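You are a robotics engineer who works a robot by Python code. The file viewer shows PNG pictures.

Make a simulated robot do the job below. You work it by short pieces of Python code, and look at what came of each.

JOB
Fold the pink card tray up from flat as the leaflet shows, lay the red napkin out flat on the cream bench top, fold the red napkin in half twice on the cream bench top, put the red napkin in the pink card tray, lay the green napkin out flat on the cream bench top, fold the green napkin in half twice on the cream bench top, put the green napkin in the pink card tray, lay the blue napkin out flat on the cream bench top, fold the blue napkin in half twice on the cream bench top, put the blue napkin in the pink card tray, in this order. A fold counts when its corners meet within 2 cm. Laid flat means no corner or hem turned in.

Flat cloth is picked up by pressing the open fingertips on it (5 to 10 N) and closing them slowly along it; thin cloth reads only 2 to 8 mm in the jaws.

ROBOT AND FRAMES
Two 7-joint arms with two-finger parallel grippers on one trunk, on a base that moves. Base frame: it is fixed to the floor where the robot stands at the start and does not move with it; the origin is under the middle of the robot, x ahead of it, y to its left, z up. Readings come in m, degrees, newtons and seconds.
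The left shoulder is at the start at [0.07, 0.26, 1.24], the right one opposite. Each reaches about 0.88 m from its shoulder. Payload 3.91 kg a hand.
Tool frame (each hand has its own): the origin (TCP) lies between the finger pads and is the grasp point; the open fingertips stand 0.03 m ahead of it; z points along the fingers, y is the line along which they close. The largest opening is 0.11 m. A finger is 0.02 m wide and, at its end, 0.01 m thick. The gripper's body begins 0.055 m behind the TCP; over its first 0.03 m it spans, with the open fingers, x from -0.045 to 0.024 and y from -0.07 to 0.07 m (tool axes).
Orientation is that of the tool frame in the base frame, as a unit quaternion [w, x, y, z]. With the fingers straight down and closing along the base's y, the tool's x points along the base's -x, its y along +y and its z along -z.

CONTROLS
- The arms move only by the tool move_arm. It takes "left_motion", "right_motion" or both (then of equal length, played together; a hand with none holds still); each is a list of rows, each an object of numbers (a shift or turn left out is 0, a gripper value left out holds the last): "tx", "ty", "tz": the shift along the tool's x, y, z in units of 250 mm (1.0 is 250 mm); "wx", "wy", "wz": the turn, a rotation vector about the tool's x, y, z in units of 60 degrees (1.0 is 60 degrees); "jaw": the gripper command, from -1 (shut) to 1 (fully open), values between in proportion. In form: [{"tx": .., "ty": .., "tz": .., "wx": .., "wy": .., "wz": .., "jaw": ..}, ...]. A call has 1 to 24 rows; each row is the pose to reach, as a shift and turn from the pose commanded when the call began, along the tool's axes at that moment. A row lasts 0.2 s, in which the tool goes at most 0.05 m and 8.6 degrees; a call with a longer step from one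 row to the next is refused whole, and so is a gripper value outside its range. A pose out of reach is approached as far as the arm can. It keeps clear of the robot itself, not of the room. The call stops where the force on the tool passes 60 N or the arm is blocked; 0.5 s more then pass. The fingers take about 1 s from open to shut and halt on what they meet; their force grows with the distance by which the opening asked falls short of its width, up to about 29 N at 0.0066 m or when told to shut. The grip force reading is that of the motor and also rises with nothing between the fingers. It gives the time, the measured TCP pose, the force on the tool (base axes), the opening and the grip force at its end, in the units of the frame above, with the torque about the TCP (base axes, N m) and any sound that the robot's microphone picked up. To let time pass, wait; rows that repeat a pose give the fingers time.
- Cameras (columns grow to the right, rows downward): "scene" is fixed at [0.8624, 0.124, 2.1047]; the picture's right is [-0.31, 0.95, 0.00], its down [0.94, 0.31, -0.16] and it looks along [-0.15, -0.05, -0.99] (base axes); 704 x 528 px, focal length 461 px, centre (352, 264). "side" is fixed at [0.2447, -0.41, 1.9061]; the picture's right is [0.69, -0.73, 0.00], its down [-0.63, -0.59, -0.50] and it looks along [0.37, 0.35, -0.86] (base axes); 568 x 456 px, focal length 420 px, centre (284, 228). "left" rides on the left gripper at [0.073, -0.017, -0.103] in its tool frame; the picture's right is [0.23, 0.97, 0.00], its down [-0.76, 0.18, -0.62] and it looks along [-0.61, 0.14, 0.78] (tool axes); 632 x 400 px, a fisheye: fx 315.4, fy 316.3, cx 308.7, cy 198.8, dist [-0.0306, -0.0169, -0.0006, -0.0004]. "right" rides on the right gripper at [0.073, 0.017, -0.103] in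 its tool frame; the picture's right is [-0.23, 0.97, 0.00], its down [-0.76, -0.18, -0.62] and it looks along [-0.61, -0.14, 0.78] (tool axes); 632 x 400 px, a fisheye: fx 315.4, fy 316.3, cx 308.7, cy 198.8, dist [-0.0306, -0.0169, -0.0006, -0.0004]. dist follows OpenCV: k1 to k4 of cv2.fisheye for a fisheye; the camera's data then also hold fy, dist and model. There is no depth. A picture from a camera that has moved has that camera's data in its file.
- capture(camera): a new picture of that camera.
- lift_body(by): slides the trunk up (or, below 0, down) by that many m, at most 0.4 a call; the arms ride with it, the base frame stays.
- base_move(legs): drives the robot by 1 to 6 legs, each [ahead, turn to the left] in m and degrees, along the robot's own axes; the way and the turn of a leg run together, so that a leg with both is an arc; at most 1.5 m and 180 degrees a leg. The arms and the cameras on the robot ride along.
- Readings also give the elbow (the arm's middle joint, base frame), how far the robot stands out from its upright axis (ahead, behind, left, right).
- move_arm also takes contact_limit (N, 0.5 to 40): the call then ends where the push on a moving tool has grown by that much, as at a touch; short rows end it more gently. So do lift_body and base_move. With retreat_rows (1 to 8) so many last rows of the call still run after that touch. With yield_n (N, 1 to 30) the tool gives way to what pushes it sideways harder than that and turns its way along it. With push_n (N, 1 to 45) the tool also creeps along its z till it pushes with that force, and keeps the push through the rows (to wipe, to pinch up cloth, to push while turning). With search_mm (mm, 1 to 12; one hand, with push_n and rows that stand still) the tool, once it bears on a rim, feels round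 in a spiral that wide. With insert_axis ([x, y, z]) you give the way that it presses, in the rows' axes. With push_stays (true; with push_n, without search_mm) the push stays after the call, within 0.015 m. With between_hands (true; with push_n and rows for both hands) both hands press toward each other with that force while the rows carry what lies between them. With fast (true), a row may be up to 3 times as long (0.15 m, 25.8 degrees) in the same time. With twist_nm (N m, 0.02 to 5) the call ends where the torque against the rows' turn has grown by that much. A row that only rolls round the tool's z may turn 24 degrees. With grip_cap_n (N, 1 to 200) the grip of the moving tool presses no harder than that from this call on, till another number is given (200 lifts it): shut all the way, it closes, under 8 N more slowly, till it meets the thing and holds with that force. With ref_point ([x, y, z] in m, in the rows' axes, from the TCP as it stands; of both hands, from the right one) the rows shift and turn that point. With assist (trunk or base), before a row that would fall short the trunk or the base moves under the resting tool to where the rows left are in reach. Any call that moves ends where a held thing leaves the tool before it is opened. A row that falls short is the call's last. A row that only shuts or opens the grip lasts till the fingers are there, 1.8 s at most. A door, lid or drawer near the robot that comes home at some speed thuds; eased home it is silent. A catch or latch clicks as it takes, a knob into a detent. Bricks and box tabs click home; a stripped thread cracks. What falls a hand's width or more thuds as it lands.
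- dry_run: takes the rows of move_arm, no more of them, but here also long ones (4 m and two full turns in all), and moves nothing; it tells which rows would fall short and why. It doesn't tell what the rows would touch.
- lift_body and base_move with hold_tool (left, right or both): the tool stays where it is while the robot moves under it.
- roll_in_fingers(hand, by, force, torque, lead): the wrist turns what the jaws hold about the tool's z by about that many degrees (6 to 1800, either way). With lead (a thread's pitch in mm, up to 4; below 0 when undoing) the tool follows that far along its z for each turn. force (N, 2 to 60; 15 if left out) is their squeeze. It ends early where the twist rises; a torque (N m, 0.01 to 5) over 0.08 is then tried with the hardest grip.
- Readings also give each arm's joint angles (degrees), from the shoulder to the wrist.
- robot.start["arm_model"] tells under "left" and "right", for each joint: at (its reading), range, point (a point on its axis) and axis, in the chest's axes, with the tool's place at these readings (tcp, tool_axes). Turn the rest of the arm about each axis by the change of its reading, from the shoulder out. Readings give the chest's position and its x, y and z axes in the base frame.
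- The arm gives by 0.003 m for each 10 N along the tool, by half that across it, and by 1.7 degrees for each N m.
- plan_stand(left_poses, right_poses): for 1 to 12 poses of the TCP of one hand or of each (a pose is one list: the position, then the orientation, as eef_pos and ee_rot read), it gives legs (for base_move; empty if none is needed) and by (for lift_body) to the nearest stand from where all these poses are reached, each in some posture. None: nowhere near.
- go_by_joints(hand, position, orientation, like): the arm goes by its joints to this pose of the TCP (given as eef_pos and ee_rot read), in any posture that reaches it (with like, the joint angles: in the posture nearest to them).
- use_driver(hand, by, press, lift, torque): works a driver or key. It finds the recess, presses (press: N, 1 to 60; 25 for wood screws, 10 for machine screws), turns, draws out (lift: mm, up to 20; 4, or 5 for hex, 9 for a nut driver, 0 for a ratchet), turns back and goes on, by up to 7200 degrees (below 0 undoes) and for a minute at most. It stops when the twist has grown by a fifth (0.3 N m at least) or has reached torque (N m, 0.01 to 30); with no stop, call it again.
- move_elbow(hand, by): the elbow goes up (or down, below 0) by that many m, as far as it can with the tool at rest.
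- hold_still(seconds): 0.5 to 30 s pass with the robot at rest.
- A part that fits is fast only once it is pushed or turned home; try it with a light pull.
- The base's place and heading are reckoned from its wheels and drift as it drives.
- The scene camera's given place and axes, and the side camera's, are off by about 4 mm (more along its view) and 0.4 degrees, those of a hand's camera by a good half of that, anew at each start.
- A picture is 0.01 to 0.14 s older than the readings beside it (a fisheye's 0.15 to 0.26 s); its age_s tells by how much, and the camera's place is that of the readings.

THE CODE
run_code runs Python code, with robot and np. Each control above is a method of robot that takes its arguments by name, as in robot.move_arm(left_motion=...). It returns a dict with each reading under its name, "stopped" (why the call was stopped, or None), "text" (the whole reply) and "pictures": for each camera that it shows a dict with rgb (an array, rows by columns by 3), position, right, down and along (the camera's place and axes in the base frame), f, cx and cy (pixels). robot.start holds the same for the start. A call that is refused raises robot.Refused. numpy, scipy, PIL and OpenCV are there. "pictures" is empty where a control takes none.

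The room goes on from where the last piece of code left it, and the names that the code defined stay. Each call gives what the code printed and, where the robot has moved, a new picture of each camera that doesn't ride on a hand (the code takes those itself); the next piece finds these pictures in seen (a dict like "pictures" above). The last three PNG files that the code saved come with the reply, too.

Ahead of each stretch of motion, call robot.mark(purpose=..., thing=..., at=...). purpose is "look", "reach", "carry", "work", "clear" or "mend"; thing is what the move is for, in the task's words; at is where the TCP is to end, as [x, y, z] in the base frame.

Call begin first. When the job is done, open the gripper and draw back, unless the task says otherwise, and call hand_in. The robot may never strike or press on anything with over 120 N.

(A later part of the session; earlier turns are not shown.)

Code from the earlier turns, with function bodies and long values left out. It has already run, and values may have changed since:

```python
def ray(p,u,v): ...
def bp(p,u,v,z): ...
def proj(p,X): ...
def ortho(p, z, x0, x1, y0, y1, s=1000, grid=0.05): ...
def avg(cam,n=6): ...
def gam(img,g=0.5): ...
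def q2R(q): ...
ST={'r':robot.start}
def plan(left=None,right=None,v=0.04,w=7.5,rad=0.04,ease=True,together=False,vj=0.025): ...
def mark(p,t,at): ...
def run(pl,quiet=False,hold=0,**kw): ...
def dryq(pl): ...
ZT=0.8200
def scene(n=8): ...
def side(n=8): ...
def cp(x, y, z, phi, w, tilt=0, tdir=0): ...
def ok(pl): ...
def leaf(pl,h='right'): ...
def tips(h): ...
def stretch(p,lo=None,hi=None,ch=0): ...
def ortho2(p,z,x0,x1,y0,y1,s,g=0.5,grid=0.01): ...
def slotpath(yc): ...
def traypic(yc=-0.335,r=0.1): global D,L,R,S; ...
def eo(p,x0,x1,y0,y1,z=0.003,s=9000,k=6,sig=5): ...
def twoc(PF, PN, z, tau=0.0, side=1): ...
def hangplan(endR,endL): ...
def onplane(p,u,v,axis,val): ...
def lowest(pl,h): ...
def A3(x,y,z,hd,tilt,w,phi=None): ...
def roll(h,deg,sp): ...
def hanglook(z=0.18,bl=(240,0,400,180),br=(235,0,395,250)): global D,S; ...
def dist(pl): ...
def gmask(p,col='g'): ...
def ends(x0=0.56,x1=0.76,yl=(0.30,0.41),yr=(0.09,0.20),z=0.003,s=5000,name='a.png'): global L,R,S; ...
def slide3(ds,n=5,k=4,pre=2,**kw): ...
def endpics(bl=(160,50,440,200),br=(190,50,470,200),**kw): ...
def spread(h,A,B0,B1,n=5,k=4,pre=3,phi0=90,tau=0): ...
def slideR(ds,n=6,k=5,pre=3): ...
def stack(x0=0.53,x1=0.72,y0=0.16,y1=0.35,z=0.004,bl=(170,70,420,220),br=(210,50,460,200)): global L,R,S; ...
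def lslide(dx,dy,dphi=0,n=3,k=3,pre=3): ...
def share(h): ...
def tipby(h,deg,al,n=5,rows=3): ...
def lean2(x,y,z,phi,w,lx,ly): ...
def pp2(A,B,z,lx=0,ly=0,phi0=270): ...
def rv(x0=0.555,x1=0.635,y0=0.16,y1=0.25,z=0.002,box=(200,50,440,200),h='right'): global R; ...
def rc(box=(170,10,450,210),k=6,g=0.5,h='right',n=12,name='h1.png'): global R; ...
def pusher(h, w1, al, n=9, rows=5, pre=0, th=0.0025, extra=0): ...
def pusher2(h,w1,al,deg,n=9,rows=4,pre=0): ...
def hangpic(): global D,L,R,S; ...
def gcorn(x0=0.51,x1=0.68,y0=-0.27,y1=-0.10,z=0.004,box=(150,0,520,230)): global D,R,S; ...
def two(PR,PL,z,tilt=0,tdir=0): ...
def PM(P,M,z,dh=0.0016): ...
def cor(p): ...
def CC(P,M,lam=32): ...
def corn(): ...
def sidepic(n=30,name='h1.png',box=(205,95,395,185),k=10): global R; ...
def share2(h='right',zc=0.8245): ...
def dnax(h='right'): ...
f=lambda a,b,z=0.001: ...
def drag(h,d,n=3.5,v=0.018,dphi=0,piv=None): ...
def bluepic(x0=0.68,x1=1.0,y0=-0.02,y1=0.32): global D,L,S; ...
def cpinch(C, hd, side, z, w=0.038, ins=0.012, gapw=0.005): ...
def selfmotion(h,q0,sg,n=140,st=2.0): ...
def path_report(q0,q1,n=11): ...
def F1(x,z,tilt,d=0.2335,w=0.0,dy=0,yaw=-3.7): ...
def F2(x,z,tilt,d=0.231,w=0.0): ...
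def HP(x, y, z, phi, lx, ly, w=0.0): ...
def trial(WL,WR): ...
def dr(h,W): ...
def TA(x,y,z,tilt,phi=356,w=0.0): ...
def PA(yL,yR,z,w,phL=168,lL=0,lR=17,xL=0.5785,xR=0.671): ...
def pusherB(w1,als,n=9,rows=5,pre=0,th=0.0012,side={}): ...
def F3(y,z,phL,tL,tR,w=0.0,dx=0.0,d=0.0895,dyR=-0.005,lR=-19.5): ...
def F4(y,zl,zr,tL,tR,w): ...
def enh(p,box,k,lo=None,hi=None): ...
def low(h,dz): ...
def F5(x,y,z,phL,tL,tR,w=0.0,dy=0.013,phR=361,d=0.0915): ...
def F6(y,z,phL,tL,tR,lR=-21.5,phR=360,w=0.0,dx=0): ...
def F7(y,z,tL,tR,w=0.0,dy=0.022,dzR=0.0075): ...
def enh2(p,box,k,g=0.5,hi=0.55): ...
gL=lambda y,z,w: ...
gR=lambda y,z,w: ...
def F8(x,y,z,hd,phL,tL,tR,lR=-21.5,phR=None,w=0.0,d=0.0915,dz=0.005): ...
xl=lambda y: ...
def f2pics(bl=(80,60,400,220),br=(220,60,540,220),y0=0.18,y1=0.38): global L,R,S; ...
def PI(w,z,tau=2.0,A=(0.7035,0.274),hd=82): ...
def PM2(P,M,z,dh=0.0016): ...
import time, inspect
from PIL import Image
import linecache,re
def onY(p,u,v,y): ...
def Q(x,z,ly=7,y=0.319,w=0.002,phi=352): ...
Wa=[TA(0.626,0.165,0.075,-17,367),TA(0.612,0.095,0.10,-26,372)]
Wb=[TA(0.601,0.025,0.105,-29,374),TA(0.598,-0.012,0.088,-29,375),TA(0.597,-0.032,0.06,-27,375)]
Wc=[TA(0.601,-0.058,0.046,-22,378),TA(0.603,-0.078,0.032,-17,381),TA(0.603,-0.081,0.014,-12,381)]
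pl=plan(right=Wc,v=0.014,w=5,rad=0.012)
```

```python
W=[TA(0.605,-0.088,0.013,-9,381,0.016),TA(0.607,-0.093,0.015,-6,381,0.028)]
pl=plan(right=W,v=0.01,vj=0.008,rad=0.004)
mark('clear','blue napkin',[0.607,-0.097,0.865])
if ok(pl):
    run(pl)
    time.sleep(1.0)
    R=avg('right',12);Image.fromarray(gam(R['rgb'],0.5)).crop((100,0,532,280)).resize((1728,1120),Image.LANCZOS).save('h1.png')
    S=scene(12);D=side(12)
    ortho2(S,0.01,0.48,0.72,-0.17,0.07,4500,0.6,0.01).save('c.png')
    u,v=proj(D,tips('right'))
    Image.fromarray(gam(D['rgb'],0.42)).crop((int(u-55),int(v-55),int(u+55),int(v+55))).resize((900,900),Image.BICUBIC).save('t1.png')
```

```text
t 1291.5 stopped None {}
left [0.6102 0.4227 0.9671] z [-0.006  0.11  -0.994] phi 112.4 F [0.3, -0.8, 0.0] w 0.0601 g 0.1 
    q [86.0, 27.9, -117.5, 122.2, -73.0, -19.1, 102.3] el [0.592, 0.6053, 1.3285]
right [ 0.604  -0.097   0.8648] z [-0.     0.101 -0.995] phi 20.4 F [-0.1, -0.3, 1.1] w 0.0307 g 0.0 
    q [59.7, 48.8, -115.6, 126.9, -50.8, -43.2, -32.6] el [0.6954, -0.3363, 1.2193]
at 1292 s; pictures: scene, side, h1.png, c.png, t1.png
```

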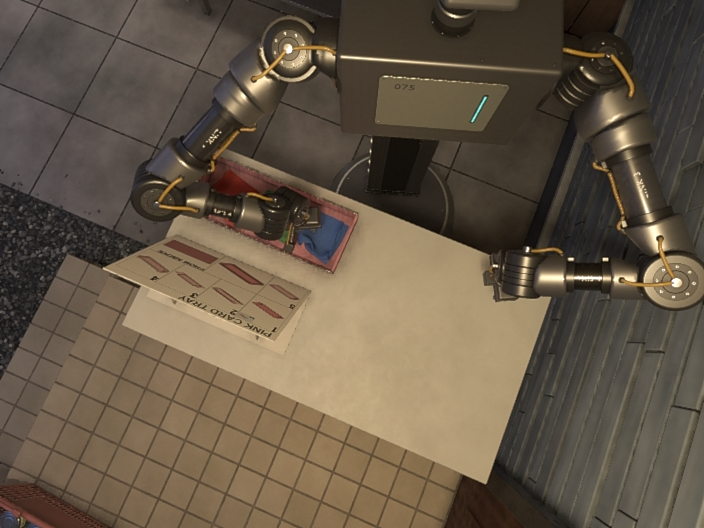

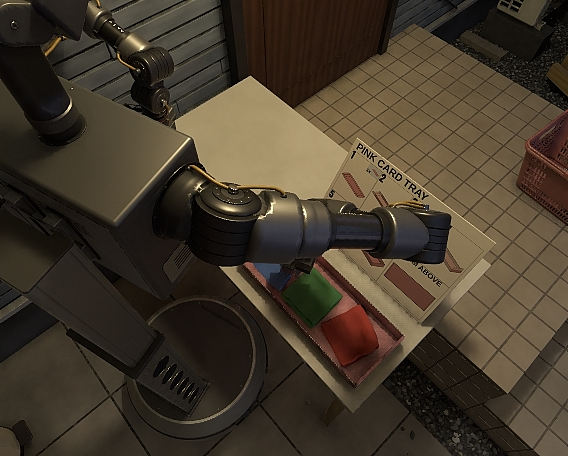

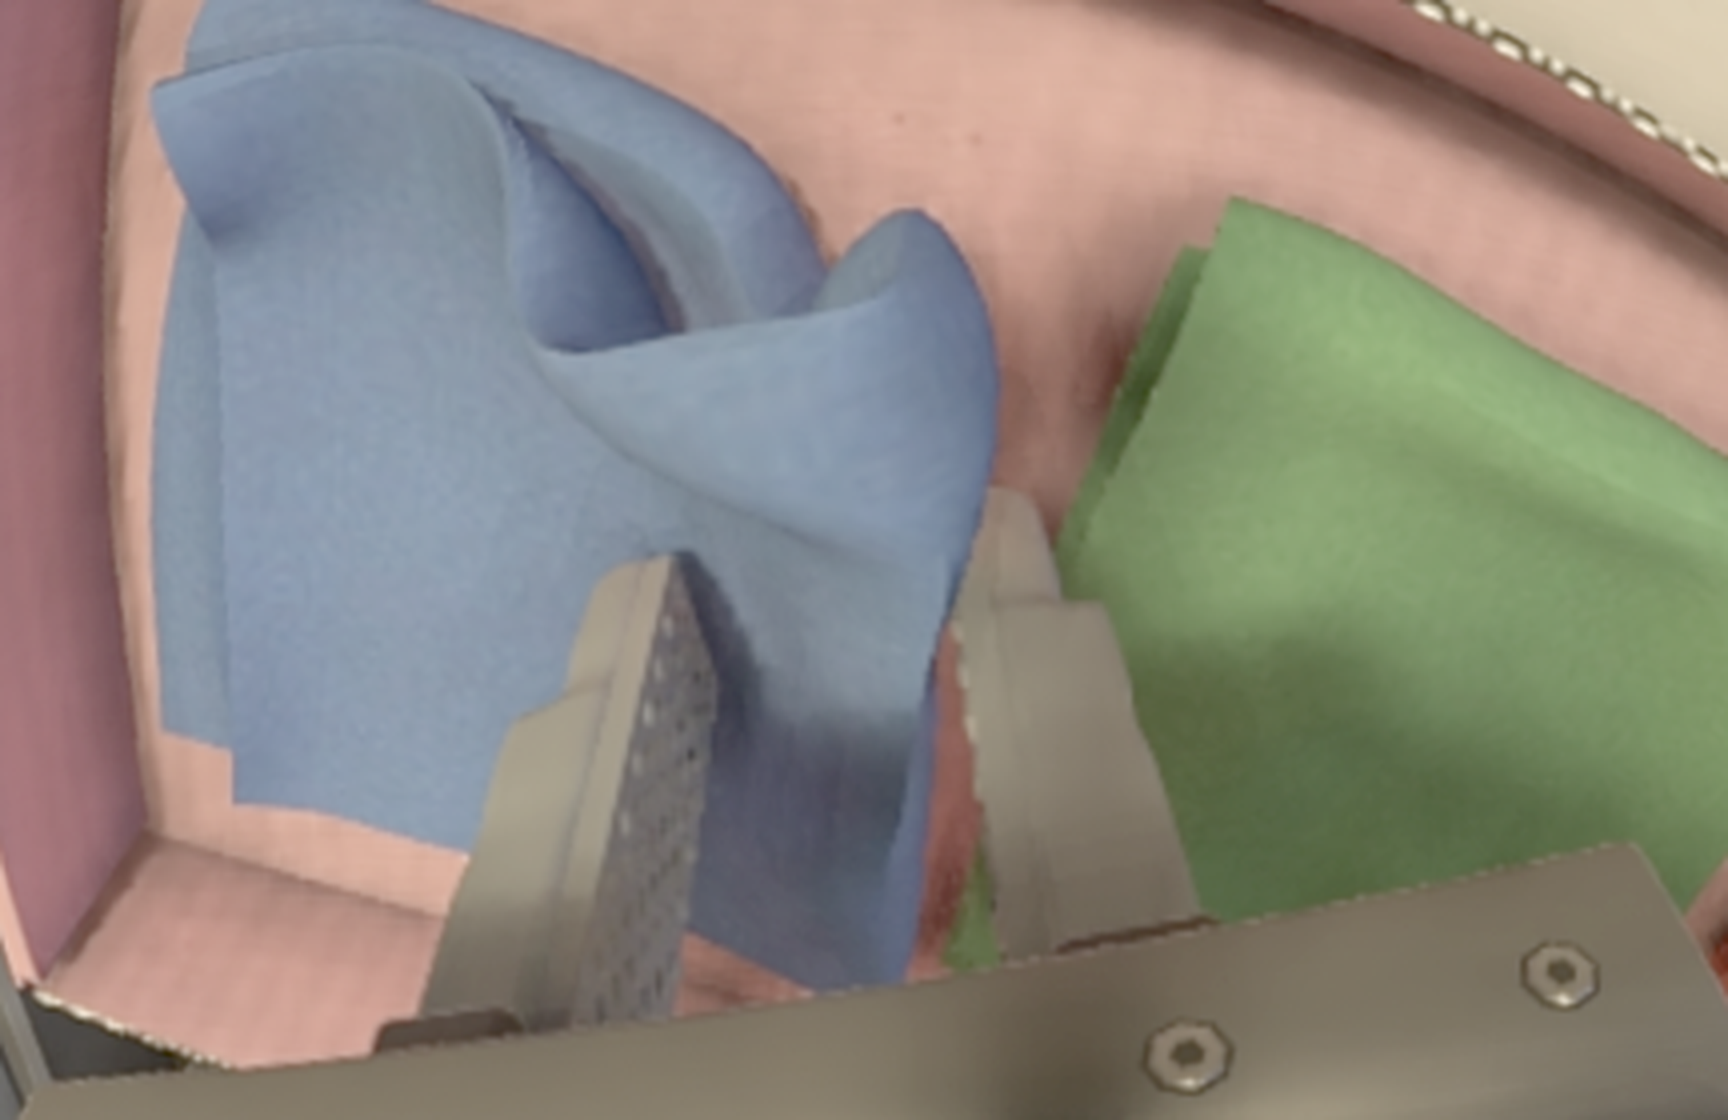

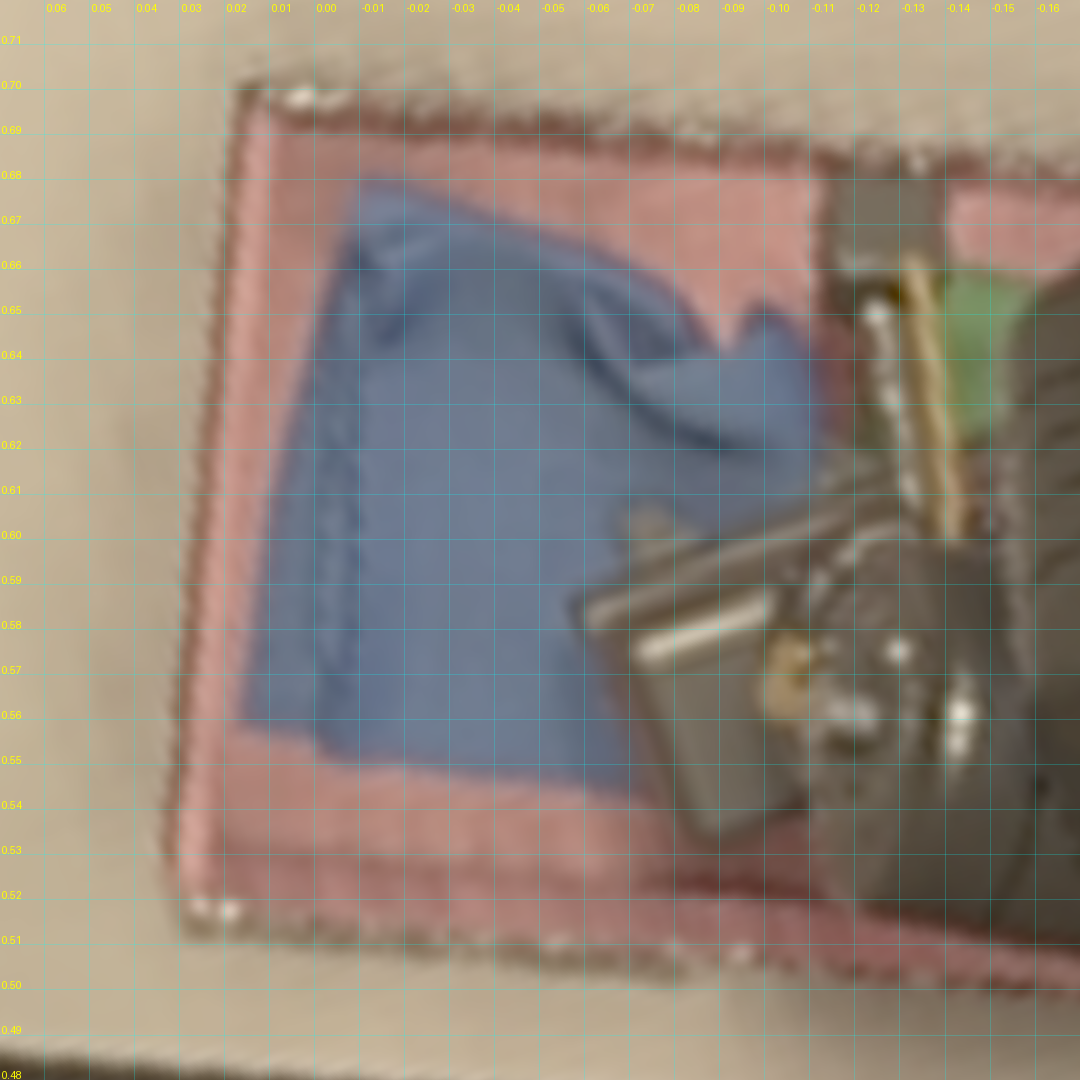

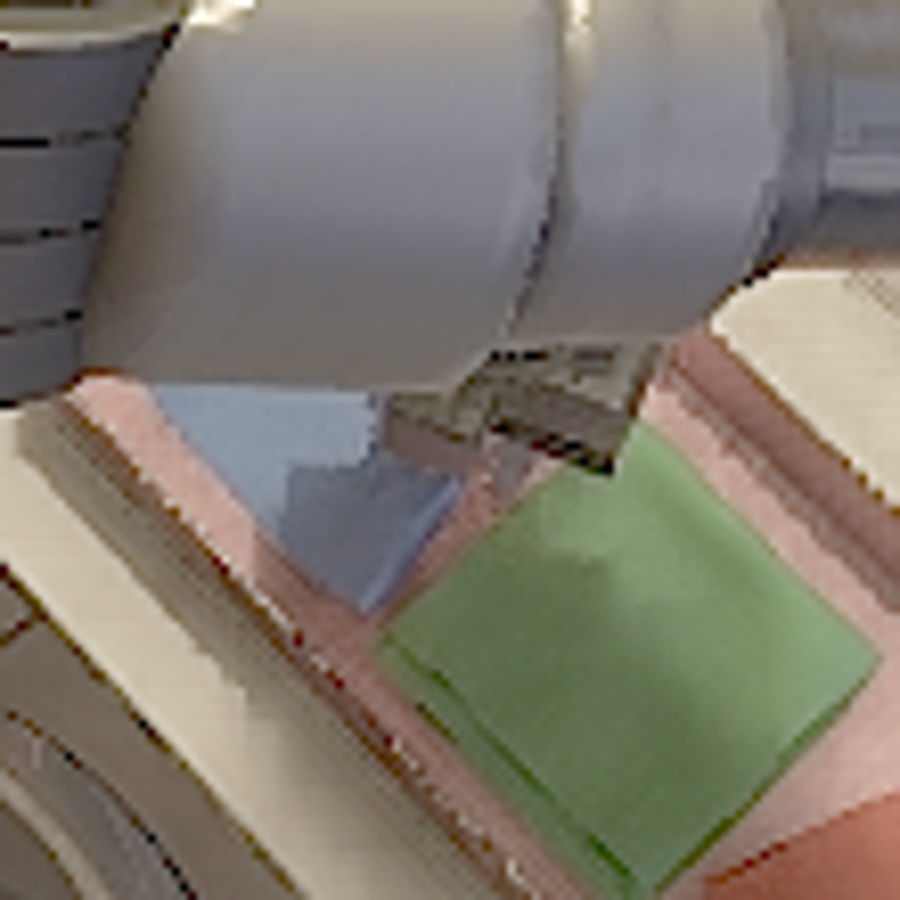

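```python
W=[TA(0.608,-0.099,0.028,-4,381,0.036),TA(0.608,-0.10,0.055,-2,377,0.04),TA(0.592,-0.06,0.085,0,360,0.045)]
pl=plan(right=W,v=0.02,vj=0.01,rad=0.012)
mark('clear','blue napkin',W[-1][0])
def tp(yc=-0.05):
    global R,S,D
    R=avg('right',14);S=scene(12);D=side(12)
    Image.fromarray(gam(R['rgb'],0.5)).crop((100,0,532,280)).resize((1728,1120),Image.LANCZOS).save('h1.png')
    ims=[ortho2(p,0.005,0.50,0.70,yc-0.10,yc+0.09,4800,0.55,0.01) for p in (R,S)]
    im=Image.new('RGB',(sum(i.width for i in ims),ims[0].height))
    for k,i in enumerate(ims): im.paste(i,(k*i.width,0))
    im.save('a.png')
    u,v=proj(D,[0.6,yc,ZT])
    Image.fromarray(gam(D['rgb'],0.42)).crop((int(u-50),int(v-50),int(u+50),int(v+50))).resize((900,900),Image.BICUBIC).save('t1.png')
if ok(pl):
    run(pl)
    time.sleep(1.5)
    tp()
```

```text
t 1293.4 stopped None {}
left [0.6099 0.4228 0.9668] z [-0.006  0.11  -0.994] phi 112.4 F [0.0, 0.0, 0.3] w 0.0601 g 0.0 
    q [85.7, 27.9, -117.6, 122.0, -72.8, -19.4, 102.1] el [0.592, 0.6053, 1.3285]
right [ 0.5906 -0.0614  0.9348] z [ 0.     0.002 -1.   ] phi -0.3 F [0.3, -0.5, -0.4] w 0.0441 g 0.0 
    q [75.0, 28.9, -124.5, 139.8, -71.1, -40.2, 32.1] el [0.7691, -0.2101, 1.2598]
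at 1293 s; pictures: scene, side, h1.png, a.png, t1.png
```

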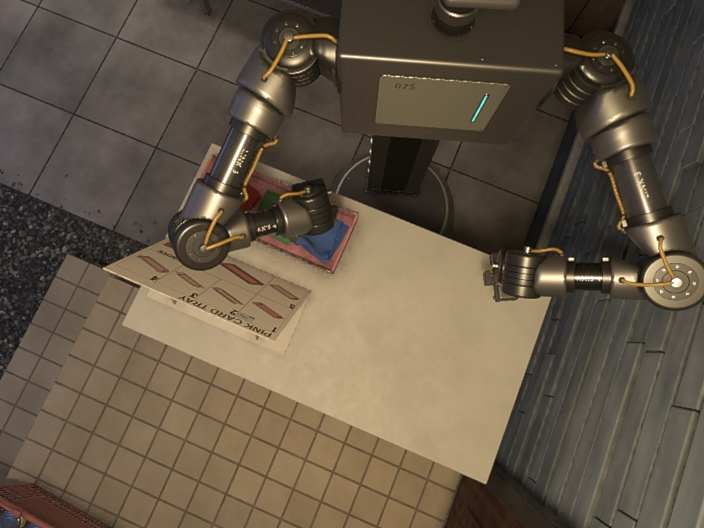

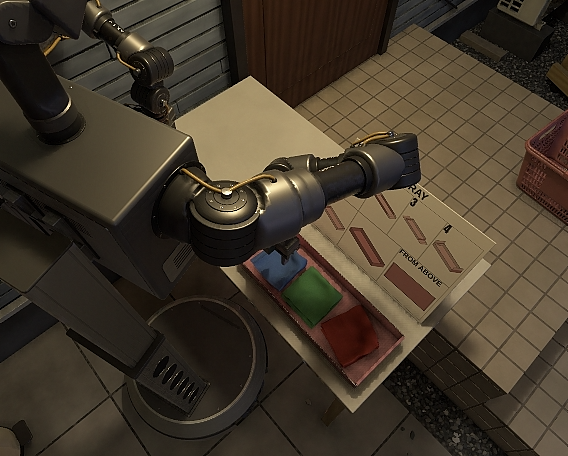

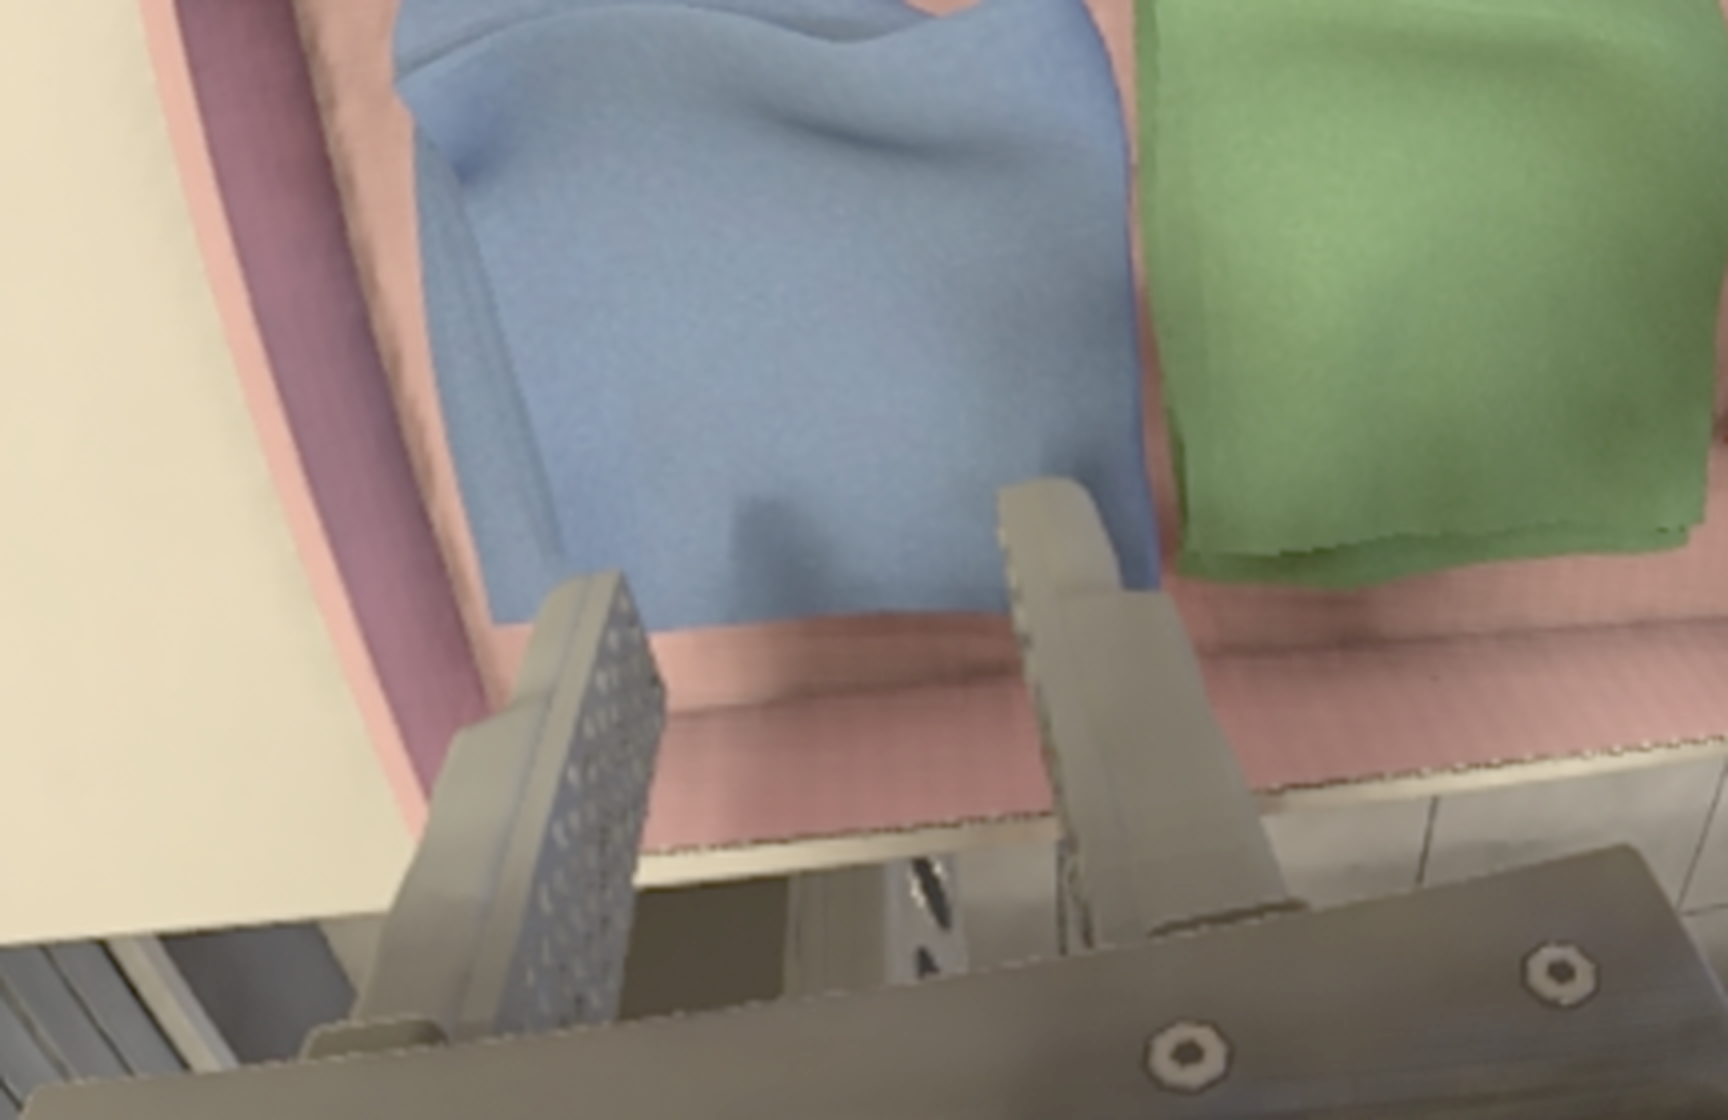

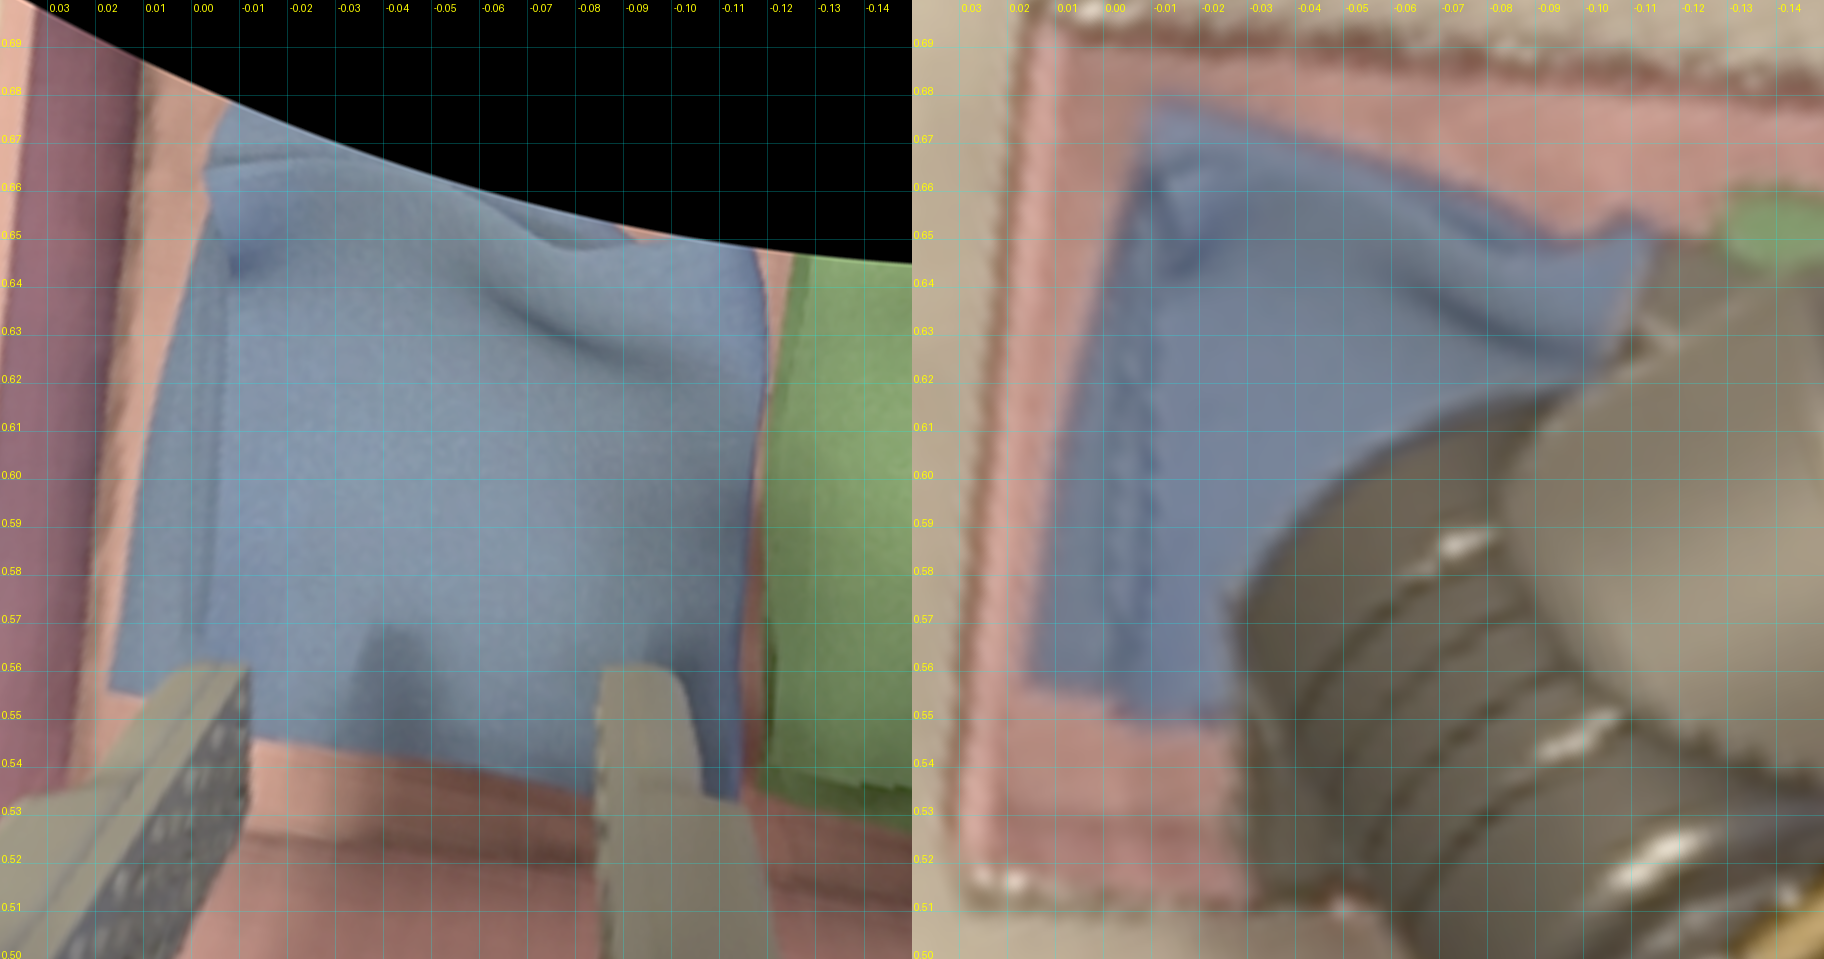

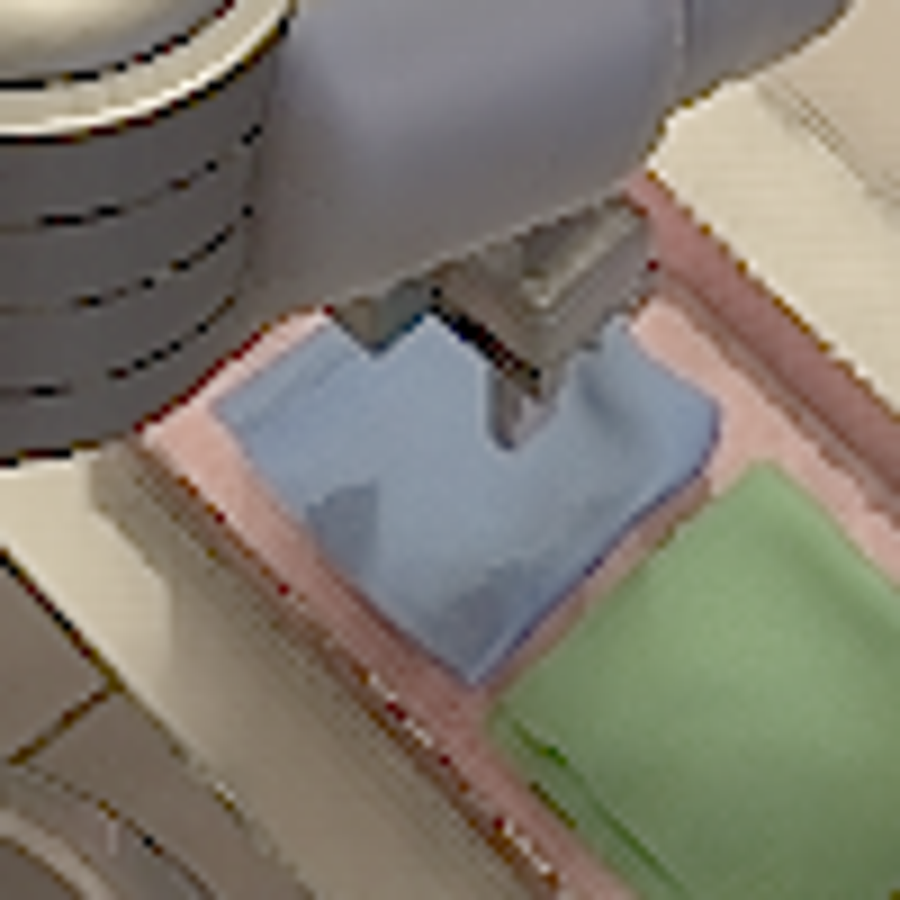

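```python
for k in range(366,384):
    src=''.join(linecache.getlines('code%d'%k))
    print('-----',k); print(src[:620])
R=avg('right',30)
ortho(stretch(R,40,130),ZT+0.004,0.53,0.69,-0.04,0.04,11000,0.01).save('a.png')
```

```text
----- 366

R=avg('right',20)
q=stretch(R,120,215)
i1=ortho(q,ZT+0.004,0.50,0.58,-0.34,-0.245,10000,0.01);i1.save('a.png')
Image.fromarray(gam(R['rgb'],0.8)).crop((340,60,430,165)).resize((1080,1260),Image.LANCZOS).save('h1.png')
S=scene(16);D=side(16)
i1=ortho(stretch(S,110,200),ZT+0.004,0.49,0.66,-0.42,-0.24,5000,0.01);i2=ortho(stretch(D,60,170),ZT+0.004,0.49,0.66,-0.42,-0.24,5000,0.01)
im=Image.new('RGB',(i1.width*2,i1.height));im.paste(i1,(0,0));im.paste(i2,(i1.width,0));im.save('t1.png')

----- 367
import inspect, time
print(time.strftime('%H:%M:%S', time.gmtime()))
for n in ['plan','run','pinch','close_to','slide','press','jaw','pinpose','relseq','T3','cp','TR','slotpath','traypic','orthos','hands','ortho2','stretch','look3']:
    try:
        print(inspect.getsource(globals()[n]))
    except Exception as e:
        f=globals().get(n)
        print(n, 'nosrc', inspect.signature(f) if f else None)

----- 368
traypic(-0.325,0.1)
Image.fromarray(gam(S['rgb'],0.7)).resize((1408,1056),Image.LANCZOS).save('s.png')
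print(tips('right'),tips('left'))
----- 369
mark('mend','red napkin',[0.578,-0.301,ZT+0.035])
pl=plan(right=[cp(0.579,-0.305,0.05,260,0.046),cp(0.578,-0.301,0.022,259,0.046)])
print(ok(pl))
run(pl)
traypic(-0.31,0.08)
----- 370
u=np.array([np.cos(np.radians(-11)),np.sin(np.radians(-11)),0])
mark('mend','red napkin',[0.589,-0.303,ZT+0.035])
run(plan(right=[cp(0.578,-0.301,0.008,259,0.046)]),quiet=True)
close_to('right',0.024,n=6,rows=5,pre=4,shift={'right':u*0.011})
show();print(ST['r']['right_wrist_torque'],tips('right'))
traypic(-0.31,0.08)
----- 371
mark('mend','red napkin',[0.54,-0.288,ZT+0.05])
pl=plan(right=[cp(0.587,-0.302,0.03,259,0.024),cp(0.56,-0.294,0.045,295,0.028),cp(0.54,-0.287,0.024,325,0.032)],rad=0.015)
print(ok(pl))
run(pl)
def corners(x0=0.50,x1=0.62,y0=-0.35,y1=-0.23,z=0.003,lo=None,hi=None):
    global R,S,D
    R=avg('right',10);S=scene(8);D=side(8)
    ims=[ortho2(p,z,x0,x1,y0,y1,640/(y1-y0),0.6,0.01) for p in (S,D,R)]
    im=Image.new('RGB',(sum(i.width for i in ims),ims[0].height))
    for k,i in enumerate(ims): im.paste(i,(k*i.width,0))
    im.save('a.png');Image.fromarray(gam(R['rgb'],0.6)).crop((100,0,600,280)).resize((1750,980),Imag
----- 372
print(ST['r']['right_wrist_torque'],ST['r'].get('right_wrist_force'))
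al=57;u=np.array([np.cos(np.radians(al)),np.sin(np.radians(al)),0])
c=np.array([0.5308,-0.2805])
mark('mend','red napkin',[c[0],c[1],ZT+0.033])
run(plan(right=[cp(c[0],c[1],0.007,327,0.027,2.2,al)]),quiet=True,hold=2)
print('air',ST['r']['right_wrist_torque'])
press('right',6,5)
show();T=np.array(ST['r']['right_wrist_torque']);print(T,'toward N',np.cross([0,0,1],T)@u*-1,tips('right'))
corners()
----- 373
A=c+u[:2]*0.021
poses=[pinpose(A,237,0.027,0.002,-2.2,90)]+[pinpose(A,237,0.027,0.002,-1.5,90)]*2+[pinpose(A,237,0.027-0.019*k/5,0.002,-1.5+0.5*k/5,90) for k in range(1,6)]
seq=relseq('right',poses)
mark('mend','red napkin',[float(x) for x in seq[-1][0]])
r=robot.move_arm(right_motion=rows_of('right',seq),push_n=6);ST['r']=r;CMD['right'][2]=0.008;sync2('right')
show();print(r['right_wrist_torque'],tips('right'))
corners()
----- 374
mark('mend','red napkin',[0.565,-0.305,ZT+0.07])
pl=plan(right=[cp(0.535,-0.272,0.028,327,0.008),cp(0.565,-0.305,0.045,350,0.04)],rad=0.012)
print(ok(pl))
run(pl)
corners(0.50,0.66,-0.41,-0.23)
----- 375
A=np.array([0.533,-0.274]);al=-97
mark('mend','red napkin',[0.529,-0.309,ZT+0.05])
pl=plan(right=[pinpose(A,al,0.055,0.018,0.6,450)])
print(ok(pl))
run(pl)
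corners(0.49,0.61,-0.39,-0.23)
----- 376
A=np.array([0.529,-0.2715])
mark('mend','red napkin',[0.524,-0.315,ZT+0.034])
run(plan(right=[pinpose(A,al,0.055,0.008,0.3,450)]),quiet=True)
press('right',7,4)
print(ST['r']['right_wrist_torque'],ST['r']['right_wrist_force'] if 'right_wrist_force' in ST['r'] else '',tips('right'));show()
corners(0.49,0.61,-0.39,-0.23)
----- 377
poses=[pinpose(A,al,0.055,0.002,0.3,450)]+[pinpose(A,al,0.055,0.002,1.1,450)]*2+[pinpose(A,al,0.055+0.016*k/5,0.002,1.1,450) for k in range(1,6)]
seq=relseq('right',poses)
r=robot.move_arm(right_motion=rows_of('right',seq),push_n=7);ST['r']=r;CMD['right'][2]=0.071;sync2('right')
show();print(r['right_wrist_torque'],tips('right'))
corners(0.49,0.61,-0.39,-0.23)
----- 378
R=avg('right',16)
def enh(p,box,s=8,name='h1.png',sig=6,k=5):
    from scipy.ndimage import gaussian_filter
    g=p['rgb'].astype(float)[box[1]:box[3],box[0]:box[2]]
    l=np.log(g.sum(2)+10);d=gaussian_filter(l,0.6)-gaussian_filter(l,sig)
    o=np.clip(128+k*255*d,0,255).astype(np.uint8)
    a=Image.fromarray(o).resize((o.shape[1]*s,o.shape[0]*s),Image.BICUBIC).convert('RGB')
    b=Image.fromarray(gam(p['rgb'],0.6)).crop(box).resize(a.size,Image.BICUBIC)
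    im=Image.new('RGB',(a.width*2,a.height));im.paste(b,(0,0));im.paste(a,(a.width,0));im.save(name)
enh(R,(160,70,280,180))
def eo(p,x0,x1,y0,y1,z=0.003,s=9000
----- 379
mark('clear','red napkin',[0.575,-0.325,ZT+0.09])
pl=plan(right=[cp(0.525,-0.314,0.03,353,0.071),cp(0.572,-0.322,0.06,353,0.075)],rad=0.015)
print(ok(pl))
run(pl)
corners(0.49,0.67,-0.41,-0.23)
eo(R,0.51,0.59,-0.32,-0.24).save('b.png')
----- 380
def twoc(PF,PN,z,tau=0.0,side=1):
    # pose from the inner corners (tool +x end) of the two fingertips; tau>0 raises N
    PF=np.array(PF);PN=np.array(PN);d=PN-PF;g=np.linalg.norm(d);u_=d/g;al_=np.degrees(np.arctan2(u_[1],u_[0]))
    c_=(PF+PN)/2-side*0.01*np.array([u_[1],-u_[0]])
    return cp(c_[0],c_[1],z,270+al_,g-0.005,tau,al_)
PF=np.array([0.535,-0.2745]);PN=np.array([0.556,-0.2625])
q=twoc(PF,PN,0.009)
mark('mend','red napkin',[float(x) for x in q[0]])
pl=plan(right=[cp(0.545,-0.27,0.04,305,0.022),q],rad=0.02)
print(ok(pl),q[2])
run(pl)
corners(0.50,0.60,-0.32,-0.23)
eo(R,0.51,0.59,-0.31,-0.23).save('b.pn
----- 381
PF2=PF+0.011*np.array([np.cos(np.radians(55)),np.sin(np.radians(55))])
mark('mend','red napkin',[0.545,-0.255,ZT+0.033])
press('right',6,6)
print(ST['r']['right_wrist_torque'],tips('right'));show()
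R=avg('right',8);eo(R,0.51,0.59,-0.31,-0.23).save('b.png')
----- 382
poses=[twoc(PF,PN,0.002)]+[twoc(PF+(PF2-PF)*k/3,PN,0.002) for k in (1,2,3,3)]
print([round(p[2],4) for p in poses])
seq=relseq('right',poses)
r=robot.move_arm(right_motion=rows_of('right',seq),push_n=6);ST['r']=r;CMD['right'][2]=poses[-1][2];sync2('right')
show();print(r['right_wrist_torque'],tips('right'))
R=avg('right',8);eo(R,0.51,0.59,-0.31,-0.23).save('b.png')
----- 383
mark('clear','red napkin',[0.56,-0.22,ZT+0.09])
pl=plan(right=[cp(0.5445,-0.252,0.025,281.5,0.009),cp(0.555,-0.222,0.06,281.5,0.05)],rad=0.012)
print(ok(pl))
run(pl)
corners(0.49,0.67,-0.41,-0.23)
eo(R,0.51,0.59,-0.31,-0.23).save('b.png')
at 1293 s; pictures: a.png
```

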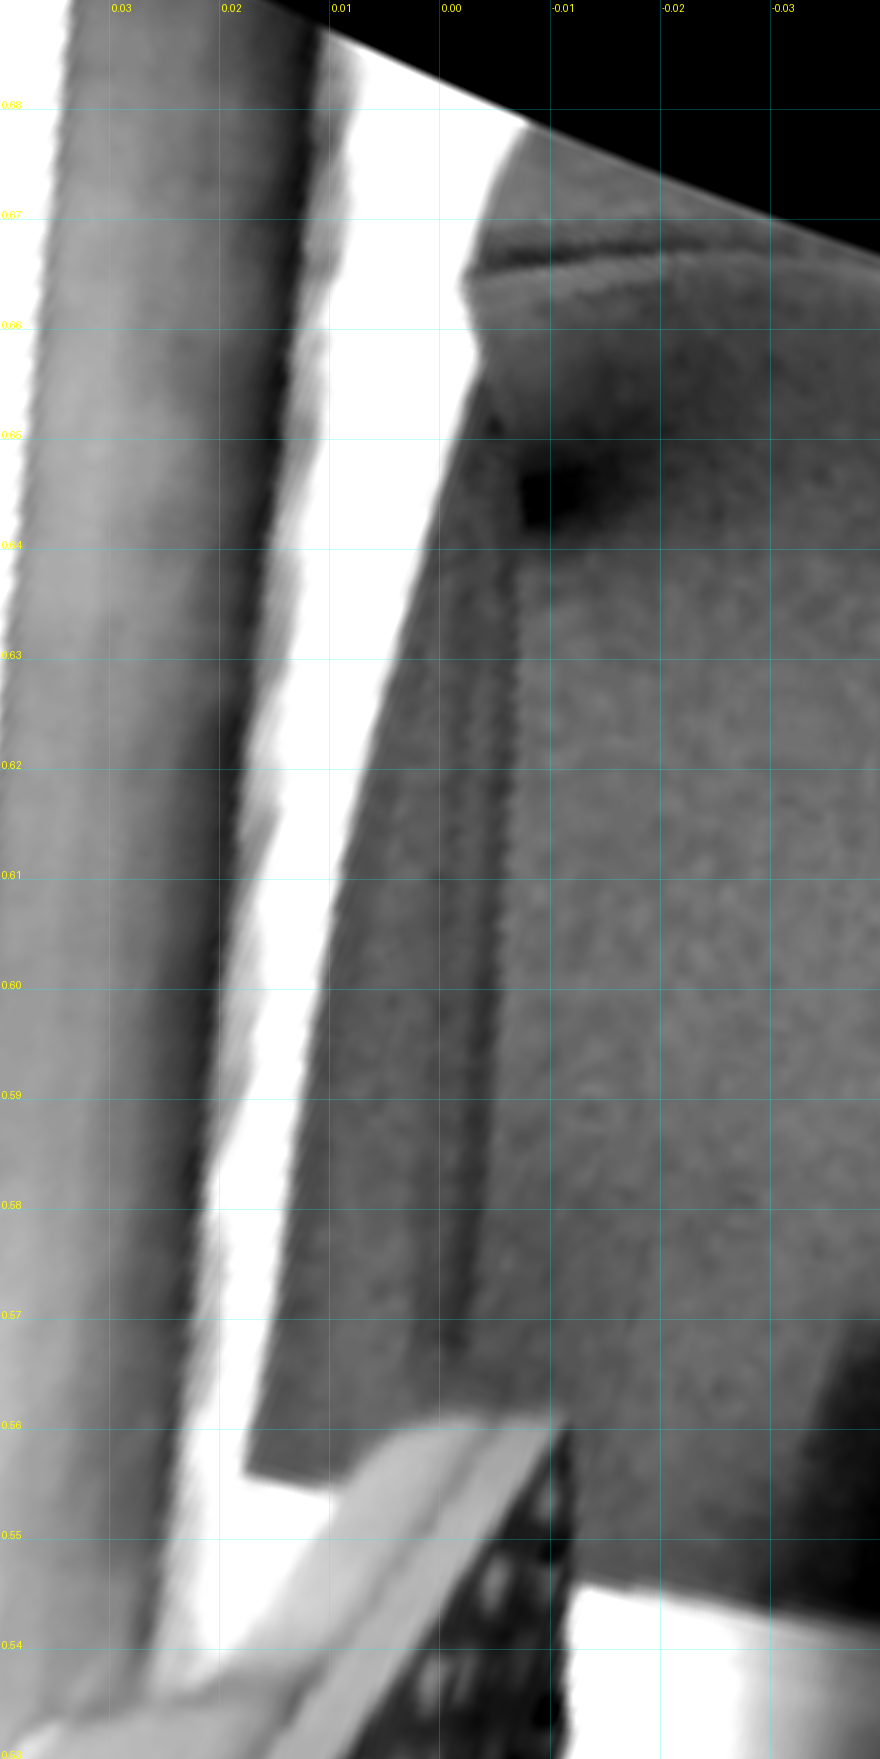

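```python
r=ST['r'];Rr=q2R(r['right_ee_rot']);p=np.array(r['right_eef_pos']);w=r['right_width']
def toolpt(u,v,x=0.010):
    o,d=ray(R,u,v);o=Rr.inv().apply(o-p);d=Rr.inv().apply(d);X=o+d*(x-o[0])/d[0];return np.round([abs(X[1])-w/2,0.03-X[2]],4)
for a,b in ((1000,490),(1060,478),(1092,495),(1120,588),(1170,595),(1210,700),(1270,850),(1290,900),(1065,600)):
    print((a,b),'out from pad, height over tip',toolpt(100+a/4,b/4),toolpt(100+a/4,b/4,0.012))
for a,b in ((620,572),(570,578),(540,605),(508,708),(455,735),(400,890),(355,1020)):
    print((a,b),toolpt(100+a/4,b/4),toolpt(100+a/4,b/4,0.012))
# wall: top inner edge and foot
for a,b in ((180,0),(250,300),(340,600),(428,795)):
    print('top inner',np.round(bp(R,100+a/4,b/4,ZT+0.043),4))
for a,b in ((295,0),(365,300),(455,600),(490,708)):
    print('foot',np.round(bp(R,100+a/4,b/4,ZT+0.0025),4))
```

```text
(1000, 490) out from pad, height over tip [0.     0.0032] [-0.0001  0.0074]
(1060, 478) out from pad, height over tip [0.0071 0.0029] [0.0067 0.0071]
(1092, 495) out from pad, height over tip [0.0098 0.0087] [0.0093 0.0127]
(1120, 588) out from pad, height over tip [0.0089 0.0294] [0.0084 0.0328]
(1170, 595) out from pad, height over tip [0.0132 0.0323] [0.0127 0.0356]
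(1210, 700) out from pad, height over tip [0.0128 0.0498] [0.0122 0.0524]
(1270, 850) out from pad, height over tip [0.0128 0.0687] [0.0122 0.0708]
(1290, 900) out from pad, height over tip [0.0129 0.074 ] [0.0123 0.0759]
(1065, 600) out from pad, height over tip [0.0034 0.0298] [0.0031 0.0331]
(620, 572) [0.0012 0.0036] [-0.0001  0.0077]
(570, 578) [0.008  0.0019] [0.0064 0.0061]
(540, 605) [0.0108 0.0072] [0.0092 0.0112]
(508, 708) [0.0099 0.0288] [0.0083 0.0322]
(455, 735) [0.0154 0.0318] [0.0136 0.035 ]
(400, 890) [0.0149 0.0554] [0.0132 0.0579]
(355, 1020) [0.0149 0.0709] [0.0131 0.0729]
top inner [0.6919 0.0115 0.863 ]
top inner [0.6412 0.0178 0.863 ]
top inner [0.5872 0.025  0.863 ]
top inner [0.5446 0.0269 0.863 ]
foot [0.6876 0.011  0.8225]
foot [0.6277 0.0177 0.8225]
foot [0.5627 0.0244 0.8225]
foot [0.5359 0.0274 0.8225]
at 1293 s; pictures: none, as the robot has not moved
```

```python
R0=R
hv=cp(0.648,-0.051,0.058,356,0.066)
pl=plan(right=[hv],v=0.03,vj=0.012)
print(dryq(pl),leaf(pl))
mark('mend','blue napkin',hv[0])
if ok(pl) and leaf(pl)>0.08:
    run(pl)
    R=avg('right',20);S=scene(12);D=side(16)
    Image.fromarray(gam(R['rgb'],0.5)).crop((100,0,532,280)).resize((1728,1120),Image.LANCZOS).save('h1.png')
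    ortho2(R,0.005,0.52,0.71,-0.15,0.04,6000,0.55,0.01).save('a.png')
    u,v=proj(D,[0.6,-0.05,ZT])
    Image.fromarray(gam(D['rgb'],0.42)).crop((int(u-50),int(v-50),int(u+50),int(v+50))).resize((900,900),Image.BICUBIC).save('t1.png')
    print(R['position'],R0['position'],int(u-50),int(v-50))
```

```text
every row is in reach 0.144
t 1295.1 stopped None {}
left [0.6101 0.4228 0.9671] z [-0.006  0.11  -0.994] phi 112.4 F [0.0, 0.1, 0.1] w 0.0601 g 0.1 
    q [85.8, 27.9, -117.5, 122.0, -72.9, -19.3, 102.1] el [0.592, 0.6053, 1.3285]
right [ 0.6459 -0.0514  0.9076] z [-0.004 -0.004 -1.   ] phi -4.2 F [0.8, 0.3, -0.4] w 0.0659 g 0.1 
    q [74.0, 34.1, -119.6, 126.6, -65.3, -32.9, 16.5] el [0.762, -0.2415, 1.2648]
[ 0.7177 -0.0747  1.0113] [ 0.663  -0.0795  1.0387] 227 215
at 1295 s; pictures: scene, side, h1.png, a.png, t1.png
```

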